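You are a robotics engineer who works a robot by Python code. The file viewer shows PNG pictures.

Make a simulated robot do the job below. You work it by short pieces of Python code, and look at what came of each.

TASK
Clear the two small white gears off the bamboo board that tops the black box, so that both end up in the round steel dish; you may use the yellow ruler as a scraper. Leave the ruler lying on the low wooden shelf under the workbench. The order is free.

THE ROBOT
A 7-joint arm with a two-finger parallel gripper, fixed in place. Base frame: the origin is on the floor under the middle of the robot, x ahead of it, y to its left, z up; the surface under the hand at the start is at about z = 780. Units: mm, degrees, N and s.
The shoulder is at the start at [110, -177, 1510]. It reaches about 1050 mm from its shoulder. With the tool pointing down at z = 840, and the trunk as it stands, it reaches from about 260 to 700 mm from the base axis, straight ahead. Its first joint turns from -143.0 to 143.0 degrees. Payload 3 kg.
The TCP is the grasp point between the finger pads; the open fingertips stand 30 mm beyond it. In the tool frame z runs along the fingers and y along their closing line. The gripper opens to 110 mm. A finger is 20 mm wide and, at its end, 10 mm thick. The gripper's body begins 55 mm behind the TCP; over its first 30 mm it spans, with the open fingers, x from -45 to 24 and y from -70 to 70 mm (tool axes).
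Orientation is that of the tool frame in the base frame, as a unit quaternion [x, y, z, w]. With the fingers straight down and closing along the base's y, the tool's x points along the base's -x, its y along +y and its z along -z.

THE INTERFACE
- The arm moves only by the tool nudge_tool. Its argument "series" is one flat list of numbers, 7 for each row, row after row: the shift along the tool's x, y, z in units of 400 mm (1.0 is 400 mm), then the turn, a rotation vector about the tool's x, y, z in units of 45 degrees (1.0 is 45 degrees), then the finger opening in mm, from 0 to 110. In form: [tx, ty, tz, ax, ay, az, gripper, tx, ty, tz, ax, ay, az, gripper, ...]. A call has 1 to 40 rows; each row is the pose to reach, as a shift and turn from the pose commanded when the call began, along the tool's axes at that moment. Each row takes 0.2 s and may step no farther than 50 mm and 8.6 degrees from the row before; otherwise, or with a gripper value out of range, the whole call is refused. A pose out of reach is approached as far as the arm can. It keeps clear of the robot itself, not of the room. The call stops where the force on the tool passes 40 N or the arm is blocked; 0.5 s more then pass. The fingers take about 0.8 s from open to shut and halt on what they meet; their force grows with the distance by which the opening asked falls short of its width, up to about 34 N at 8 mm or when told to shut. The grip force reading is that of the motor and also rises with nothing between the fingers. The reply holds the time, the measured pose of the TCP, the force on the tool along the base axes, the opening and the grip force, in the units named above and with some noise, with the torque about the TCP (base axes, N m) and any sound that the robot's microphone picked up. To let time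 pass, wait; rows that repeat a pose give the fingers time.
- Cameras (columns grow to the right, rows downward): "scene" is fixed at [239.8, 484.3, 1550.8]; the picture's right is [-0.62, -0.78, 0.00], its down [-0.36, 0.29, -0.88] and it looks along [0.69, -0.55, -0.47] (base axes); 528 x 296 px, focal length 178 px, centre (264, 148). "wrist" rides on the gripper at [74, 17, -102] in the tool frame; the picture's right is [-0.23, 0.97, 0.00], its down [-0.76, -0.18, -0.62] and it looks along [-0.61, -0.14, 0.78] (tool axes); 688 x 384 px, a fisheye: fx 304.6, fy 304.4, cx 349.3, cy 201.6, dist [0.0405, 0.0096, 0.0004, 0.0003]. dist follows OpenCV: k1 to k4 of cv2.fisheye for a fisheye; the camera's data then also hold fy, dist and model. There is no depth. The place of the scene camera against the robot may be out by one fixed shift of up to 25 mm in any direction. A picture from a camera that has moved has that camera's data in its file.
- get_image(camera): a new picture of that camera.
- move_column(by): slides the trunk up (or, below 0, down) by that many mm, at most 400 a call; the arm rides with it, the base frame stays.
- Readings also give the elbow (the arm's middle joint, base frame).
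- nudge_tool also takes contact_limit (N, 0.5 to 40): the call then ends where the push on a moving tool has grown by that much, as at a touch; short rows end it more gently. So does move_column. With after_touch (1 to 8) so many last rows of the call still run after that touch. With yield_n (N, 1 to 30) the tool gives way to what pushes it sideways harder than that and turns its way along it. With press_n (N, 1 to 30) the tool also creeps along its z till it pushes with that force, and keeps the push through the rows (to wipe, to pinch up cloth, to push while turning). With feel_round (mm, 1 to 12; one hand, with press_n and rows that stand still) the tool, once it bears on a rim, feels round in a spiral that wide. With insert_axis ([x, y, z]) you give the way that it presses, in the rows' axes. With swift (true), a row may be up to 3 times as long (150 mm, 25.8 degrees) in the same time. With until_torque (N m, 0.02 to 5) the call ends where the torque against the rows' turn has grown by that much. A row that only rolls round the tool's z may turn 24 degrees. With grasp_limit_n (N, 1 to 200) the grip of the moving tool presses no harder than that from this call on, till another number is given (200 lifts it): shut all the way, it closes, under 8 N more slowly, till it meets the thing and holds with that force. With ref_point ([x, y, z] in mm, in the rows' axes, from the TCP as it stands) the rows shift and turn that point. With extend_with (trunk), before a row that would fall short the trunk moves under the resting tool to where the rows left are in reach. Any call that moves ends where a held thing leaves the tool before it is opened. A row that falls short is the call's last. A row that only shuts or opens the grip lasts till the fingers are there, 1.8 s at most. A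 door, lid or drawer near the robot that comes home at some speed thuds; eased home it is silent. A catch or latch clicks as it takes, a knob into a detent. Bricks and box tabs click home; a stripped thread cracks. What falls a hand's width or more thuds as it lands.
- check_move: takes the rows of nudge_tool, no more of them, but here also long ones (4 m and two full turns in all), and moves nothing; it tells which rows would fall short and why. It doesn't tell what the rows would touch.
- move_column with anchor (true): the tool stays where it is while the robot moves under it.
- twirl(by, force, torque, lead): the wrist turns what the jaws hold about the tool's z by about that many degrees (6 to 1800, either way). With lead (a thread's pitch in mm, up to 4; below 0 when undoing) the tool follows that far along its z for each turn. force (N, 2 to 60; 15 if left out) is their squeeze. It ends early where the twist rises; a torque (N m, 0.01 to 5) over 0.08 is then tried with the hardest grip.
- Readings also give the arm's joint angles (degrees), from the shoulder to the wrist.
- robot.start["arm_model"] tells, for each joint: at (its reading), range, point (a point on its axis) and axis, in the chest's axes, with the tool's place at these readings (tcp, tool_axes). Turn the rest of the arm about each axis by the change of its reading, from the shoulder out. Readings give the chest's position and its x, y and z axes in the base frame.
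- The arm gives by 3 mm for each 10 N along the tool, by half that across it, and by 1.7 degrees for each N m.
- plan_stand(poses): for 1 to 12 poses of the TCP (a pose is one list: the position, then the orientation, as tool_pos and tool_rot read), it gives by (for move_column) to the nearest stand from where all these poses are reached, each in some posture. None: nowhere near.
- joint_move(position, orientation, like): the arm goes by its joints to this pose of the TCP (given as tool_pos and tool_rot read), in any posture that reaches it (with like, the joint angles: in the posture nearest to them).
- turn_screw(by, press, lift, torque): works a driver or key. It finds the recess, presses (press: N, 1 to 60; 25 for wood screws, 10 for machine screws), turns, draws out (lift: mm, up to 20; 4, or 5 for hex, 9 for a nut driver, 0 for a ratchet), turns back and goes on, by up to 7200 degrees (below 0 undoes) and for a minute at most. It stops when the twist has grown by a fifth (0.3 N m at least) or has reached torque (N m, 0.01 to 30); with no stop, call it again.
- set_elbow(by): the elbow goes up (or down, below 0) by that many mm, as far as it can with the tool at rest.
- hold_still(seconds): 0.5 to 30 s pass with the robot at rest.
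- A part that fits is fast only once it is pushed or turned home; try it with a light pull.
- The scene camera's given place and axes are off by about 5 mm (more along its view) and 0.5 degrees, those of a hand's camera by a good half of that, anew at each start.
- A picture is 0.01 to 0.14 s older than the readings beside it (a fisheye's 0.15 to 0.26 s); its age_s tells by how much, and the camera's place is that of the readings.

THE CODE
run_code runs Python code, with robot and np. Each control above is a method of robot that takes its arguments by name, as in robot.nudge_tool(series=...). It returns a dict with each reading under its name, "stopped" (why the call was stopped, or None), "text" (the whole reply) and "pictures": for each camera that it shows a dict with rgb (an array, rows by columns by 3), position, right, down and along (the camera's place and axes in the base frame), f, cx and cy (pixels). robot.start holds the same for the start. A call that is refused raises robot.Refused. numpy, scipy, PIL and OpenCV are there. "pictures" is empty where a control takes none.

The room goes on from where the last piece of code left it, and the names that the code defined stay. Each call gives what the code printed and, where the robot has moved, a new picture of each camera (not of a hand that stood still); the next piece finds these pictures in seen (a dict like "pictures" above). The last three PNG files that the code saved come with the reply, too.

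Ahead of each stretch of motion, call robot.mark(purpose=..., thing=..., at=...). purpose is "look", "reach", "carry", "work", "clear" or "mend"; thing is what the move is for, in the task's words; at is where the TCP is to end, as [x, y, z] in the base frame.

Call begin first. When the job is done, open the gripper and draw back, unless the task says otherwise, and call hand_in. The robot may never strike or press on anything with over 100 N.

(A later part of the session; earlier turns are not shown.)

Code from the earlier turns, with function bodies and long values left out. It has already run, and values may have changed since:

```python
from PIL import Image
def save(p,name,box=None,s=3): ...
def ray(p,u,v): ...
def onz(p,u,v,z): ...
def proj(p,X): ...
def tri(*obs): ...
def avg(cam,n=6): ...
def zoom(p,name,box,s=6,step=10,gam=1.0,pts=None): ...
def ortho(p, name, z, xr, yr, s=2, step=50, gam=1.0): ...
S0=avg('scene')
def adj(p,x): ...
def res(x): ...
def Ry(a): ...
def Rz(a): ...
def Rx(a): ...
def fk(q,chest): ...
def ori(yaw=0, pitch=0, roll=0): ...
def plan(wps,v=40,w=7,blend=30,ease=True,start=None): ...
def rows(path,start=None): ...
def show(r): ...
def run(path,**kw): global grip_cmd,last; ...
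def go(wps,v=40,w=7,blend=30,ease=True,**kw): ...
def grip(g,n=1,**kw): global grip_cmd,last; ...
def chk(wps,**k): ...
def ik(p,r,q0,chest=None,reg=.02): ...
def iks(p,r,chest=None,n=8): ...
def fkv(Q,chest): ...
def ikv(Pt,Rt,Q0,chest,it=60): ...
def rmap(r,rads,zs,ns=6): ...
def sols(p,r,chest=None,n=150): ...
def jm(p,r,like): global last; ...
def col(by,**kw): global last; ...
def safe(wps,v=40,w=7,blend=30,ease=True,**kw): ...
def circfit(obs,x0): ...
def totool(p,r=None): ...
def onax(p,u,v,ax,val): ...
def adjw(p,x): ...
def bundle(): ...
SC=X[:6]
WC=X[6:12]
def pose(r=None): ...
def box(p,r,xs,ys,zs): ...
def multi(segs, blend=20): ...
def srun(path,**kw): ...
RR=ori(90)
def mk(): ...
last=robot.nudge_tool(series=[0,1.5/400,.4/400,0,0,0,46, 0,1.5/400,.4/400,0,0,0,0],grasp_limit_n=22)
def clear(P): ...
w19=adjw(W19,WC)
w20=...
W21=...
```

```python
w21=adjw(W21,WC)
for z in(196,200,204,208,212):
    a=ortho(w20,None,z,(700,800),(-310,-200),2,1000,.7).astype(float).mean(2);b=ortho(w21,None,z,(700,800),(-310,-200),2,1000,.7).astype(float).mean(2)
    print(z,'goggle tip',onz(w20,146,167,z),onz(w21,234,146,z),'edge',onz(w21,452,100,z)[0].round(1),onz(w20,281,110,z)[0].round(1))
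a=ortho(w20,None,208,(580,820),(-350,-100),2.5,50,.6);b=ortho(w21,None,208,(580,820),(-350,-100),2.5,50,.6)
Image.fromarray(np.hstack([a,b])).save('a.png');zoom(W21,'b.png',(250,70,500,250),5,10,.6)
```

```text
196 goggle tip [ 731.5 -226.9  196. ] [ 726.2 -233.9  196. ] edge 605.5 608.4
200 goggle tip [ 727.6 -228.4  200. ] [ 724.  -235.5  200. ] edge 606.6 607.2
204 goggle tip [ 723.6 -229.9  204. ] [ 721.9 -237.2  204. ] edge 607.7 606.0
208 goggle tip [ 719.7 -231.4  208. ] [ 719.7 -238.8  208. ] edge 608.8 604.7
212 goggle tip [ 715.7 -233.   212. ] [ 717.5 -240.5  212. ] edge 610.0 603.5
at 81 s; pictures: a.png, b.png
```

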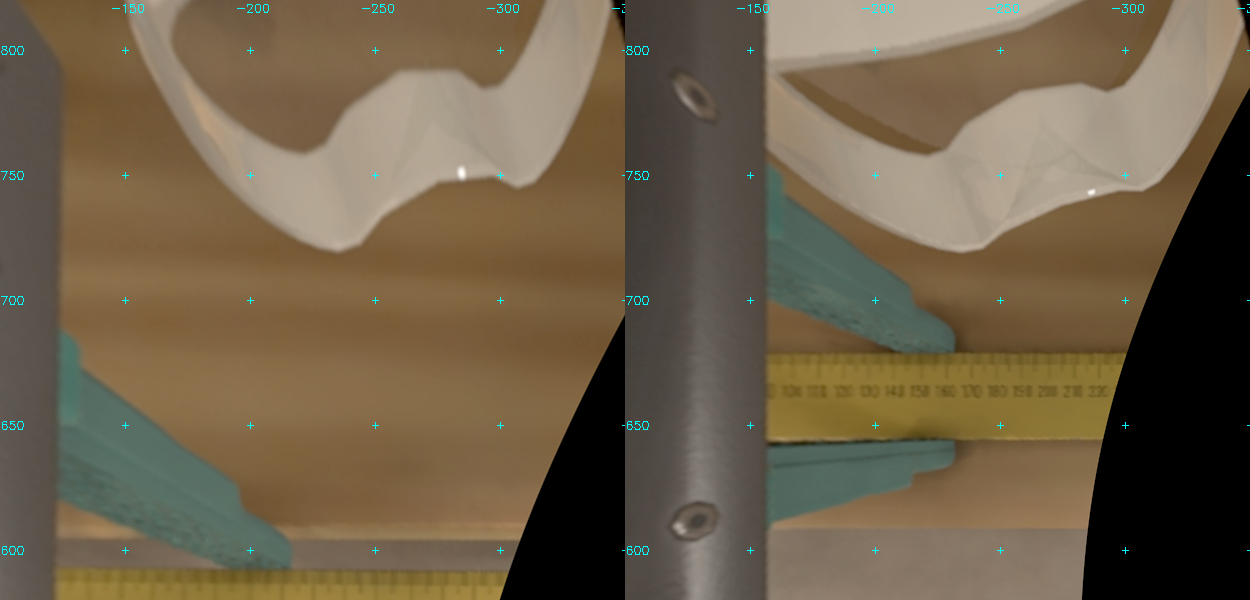

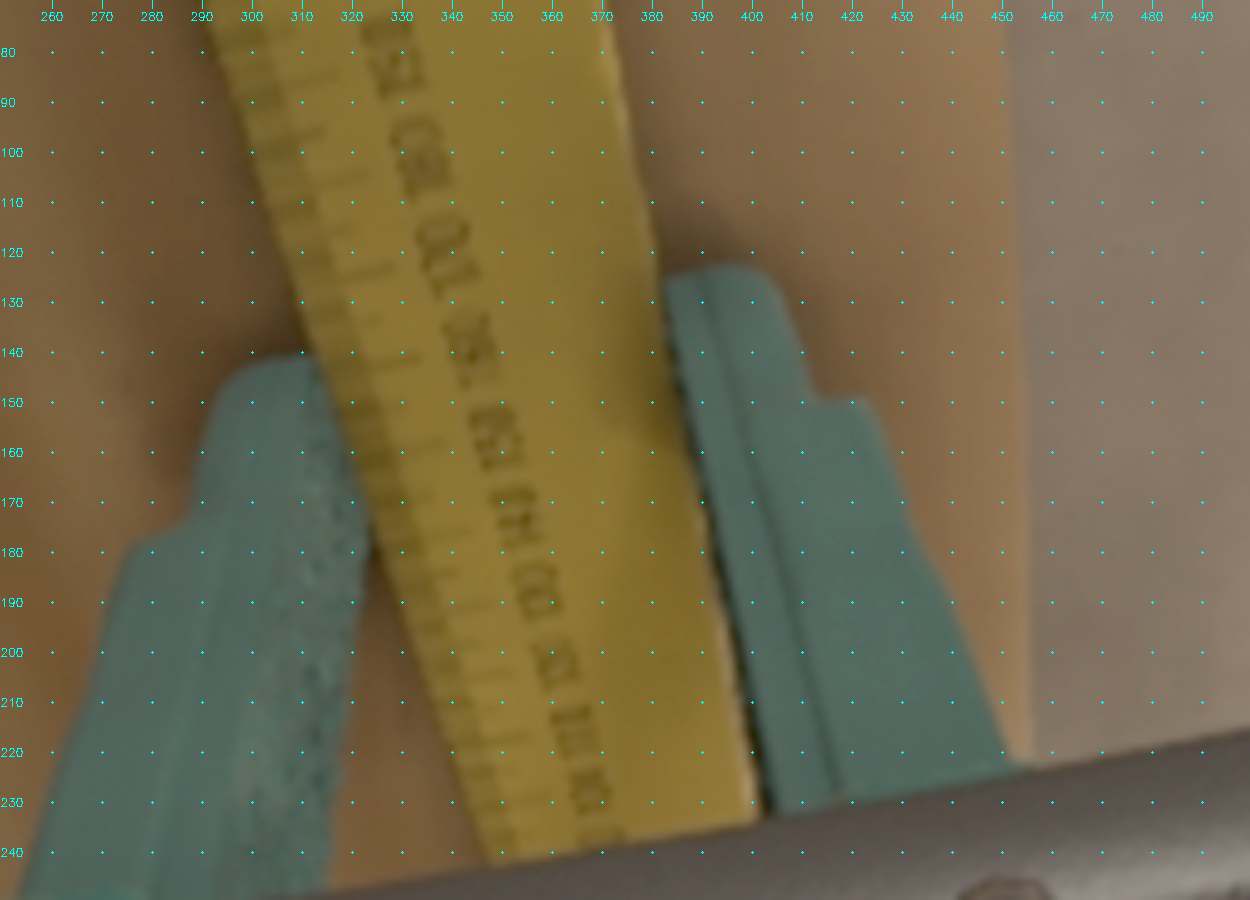

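```python
def mk(xe): return multi([([660,-222,284],RR,50,9),([600,-222,286],RR,52,13),([xe,-222,282],RR,75,18)])
xe=None
for x in(480,520,550,570):
    t=robot.check_move(series=rows(mk(x)))['text'];print(x,t[:200])
    if 'every row' in t: xe=x;break
if xe:
    robot.mark(purpose='clear',thing='yellow ruler',at=[xe,-222,282])
    last=robot.nudge_tool(series=[0,0,-.6/400,0,0,0,50]*2);grip_cmd=50;show(last)
    if last['stopped'] is None and last['opening']>44:
        srun(mk(xe))
    W22=avg('wrist');S22=adj(avg('scene'),SC);zoom(W22,'a.png',(0,0,688,384),2,40,.7);zoom(S22,'b.png',(240,100,420,296),5,20,.7)
```

```text
480 every row is in reach
{'stopped': None, 'time_s': 82.2, 'tool_pos': [660.9, -221.6, 237.7], 'tool_rot': [0.708, -0.706, 0.001, 0.0], 'contact_force': [-0.2, 1.2, -0.3], 'moment': [-0.03, -0.04, 0.0], 'opening': 49.8, 'gripper_force': 0.1, 'joint angles': [26.4, 12.1, -15.6, 13.6, -24.8, -31.5, -99.0], 'elbow': [448.4, -190.6, 513.3], 'chest position': [1.8, -1.9, 845.3]}
  > joints allow a turn about the tool's z of: [270.0, -70.0]
  > stops so far: 1, the hardest at 51 N
{'stopped': None, 'time_s': 86.4, 'tool_pos': [478.6, -222.4, 284.1], 'tool_rot': [-0.706, 0.708, 0.0, 0.001], 'contact_force': [0.2, 0.2, 0.6], 'moment': [-0.01, -0.01, -0.01], 'opening': 74.1, 'gripper_force': 0.0, 'joint angles': [18.4, 0.9, -29.3, 29.5, -62.7, -35.5, -132.8], 'elbow': [318.5, -73.7, 519.0], 'chest position': [-0.1, -0.0, 846.7]}
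  > joints allow a turn about the tool's z of: [300.0, -40.0]
  > stops so far: 1, the hardest at 51 N
at 86 s; pictures: scene, wrist, a.png, b.png
```

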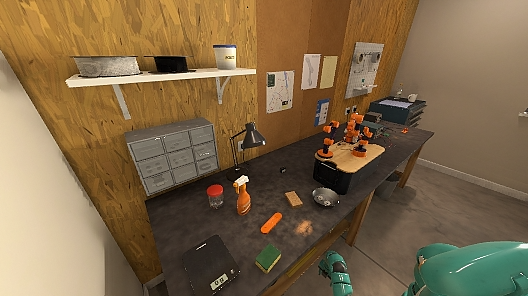

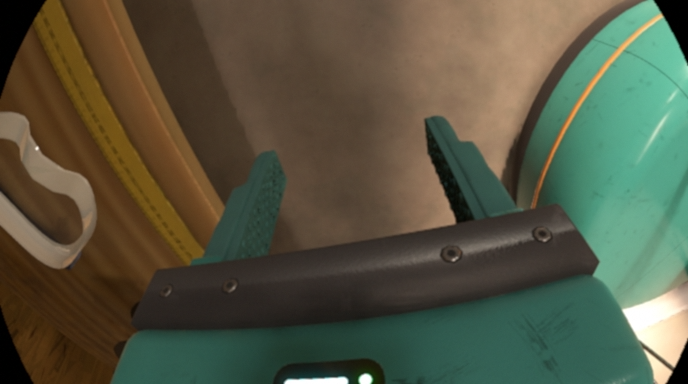

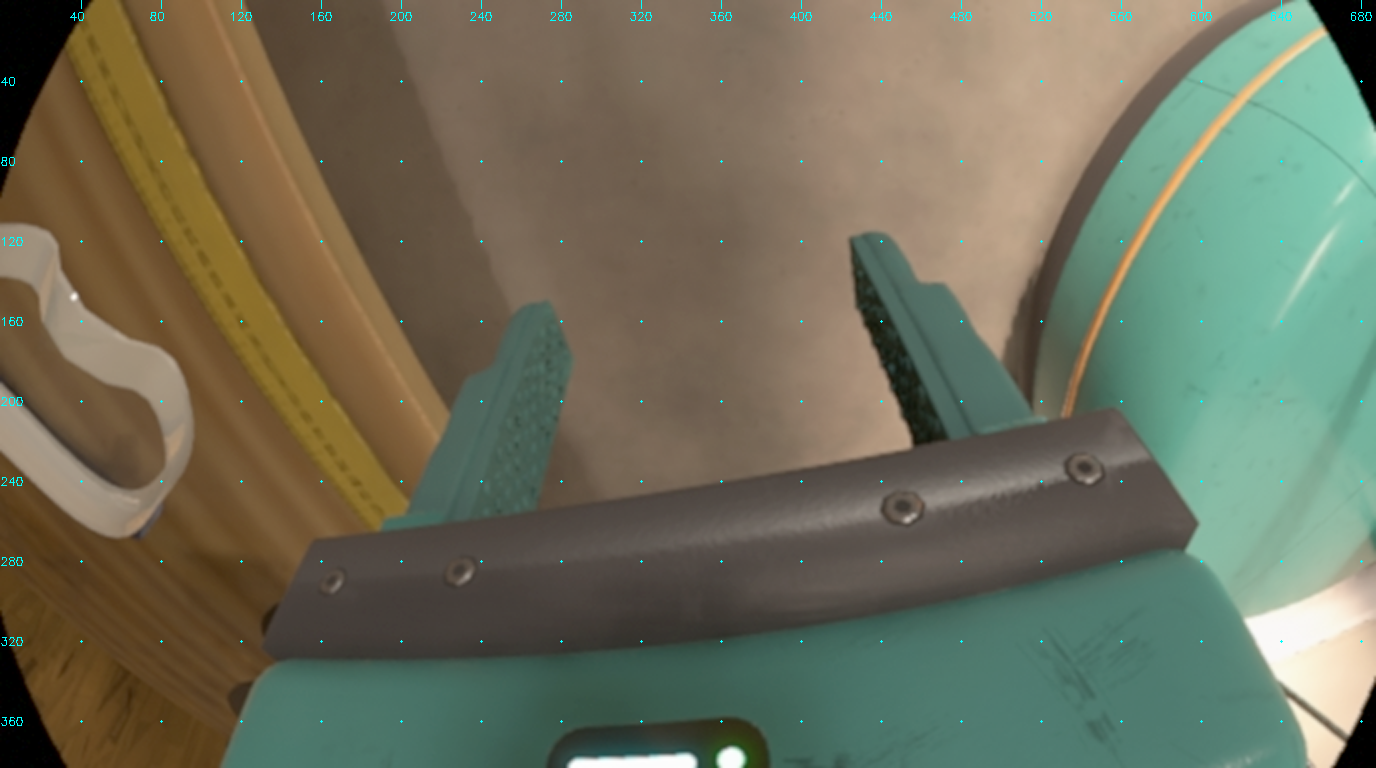

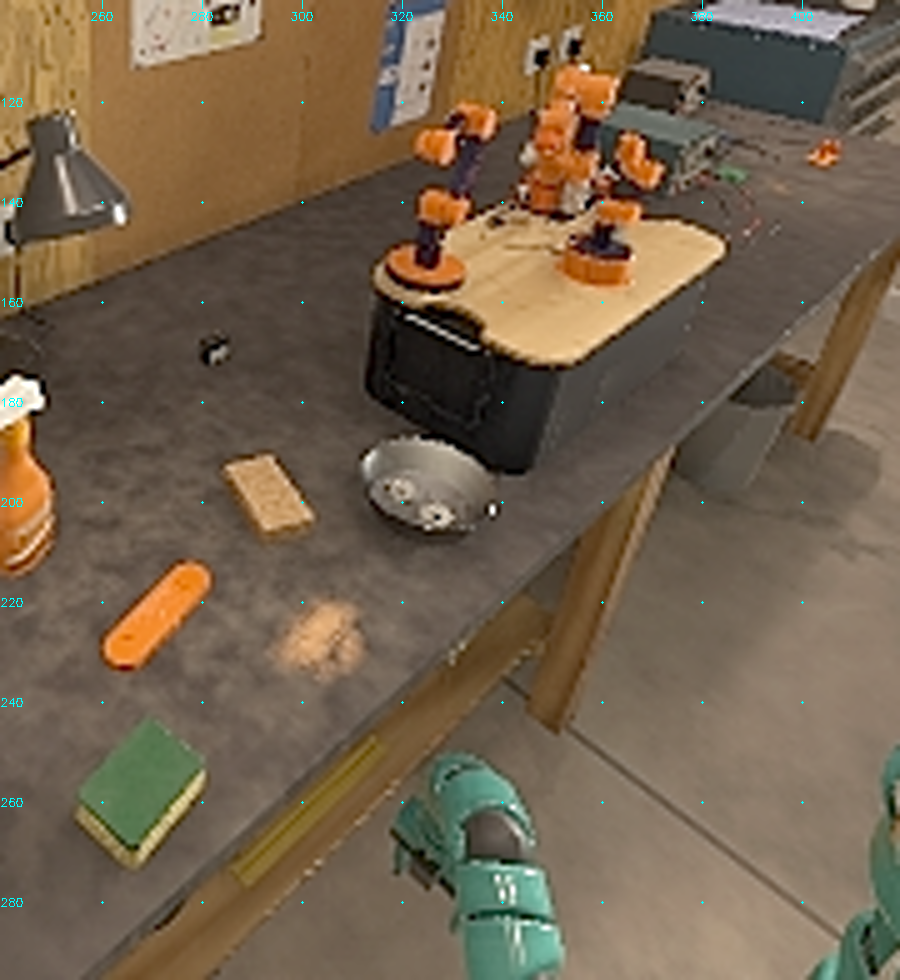

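```python
a=S0['rgb'].astype(float);b=S22['rgb'].astype(float);b*=a[:,:200].mean()/b[:,:200].mean()
save(np.clip(np.abs(a-b)*3,0,255).astype(np.uint8),'a.png',None,2.5)
```

```text
at 86 s; pictures: a.png
```

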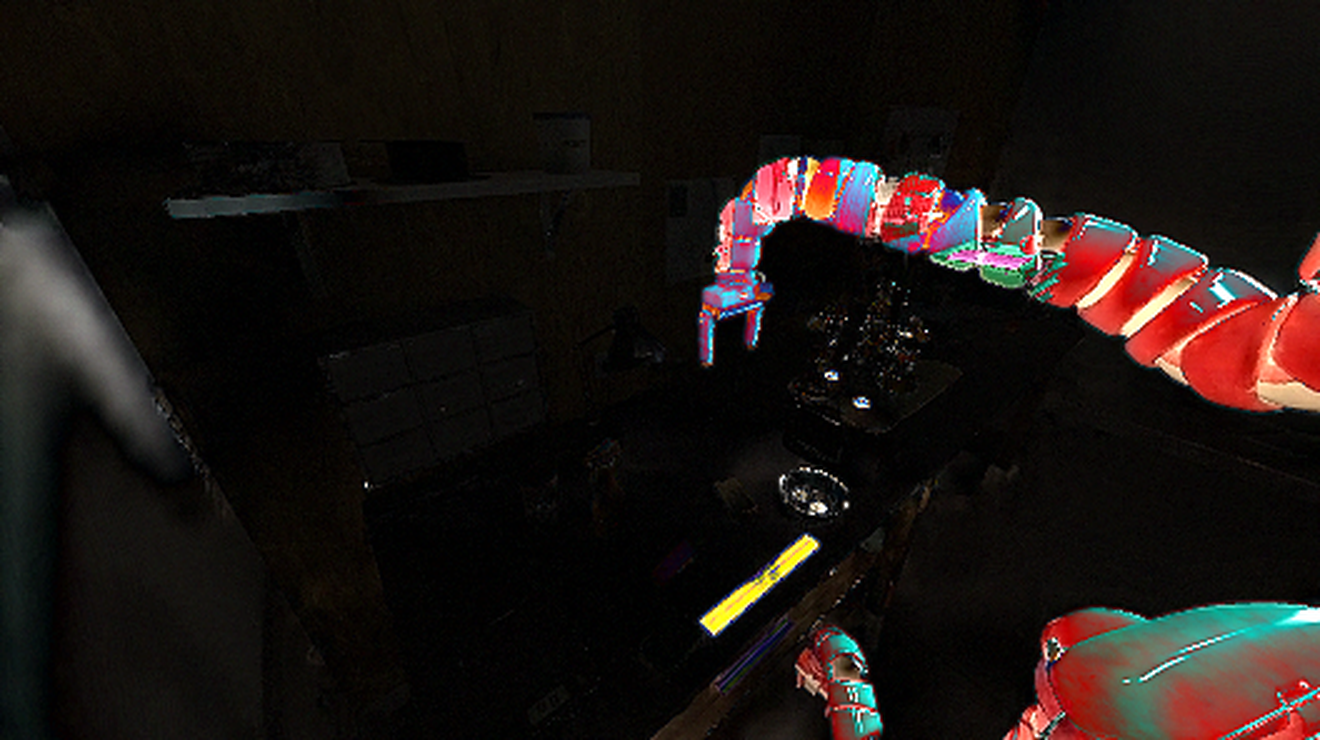

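Request:
hand_in()

```text
Handed in.
```

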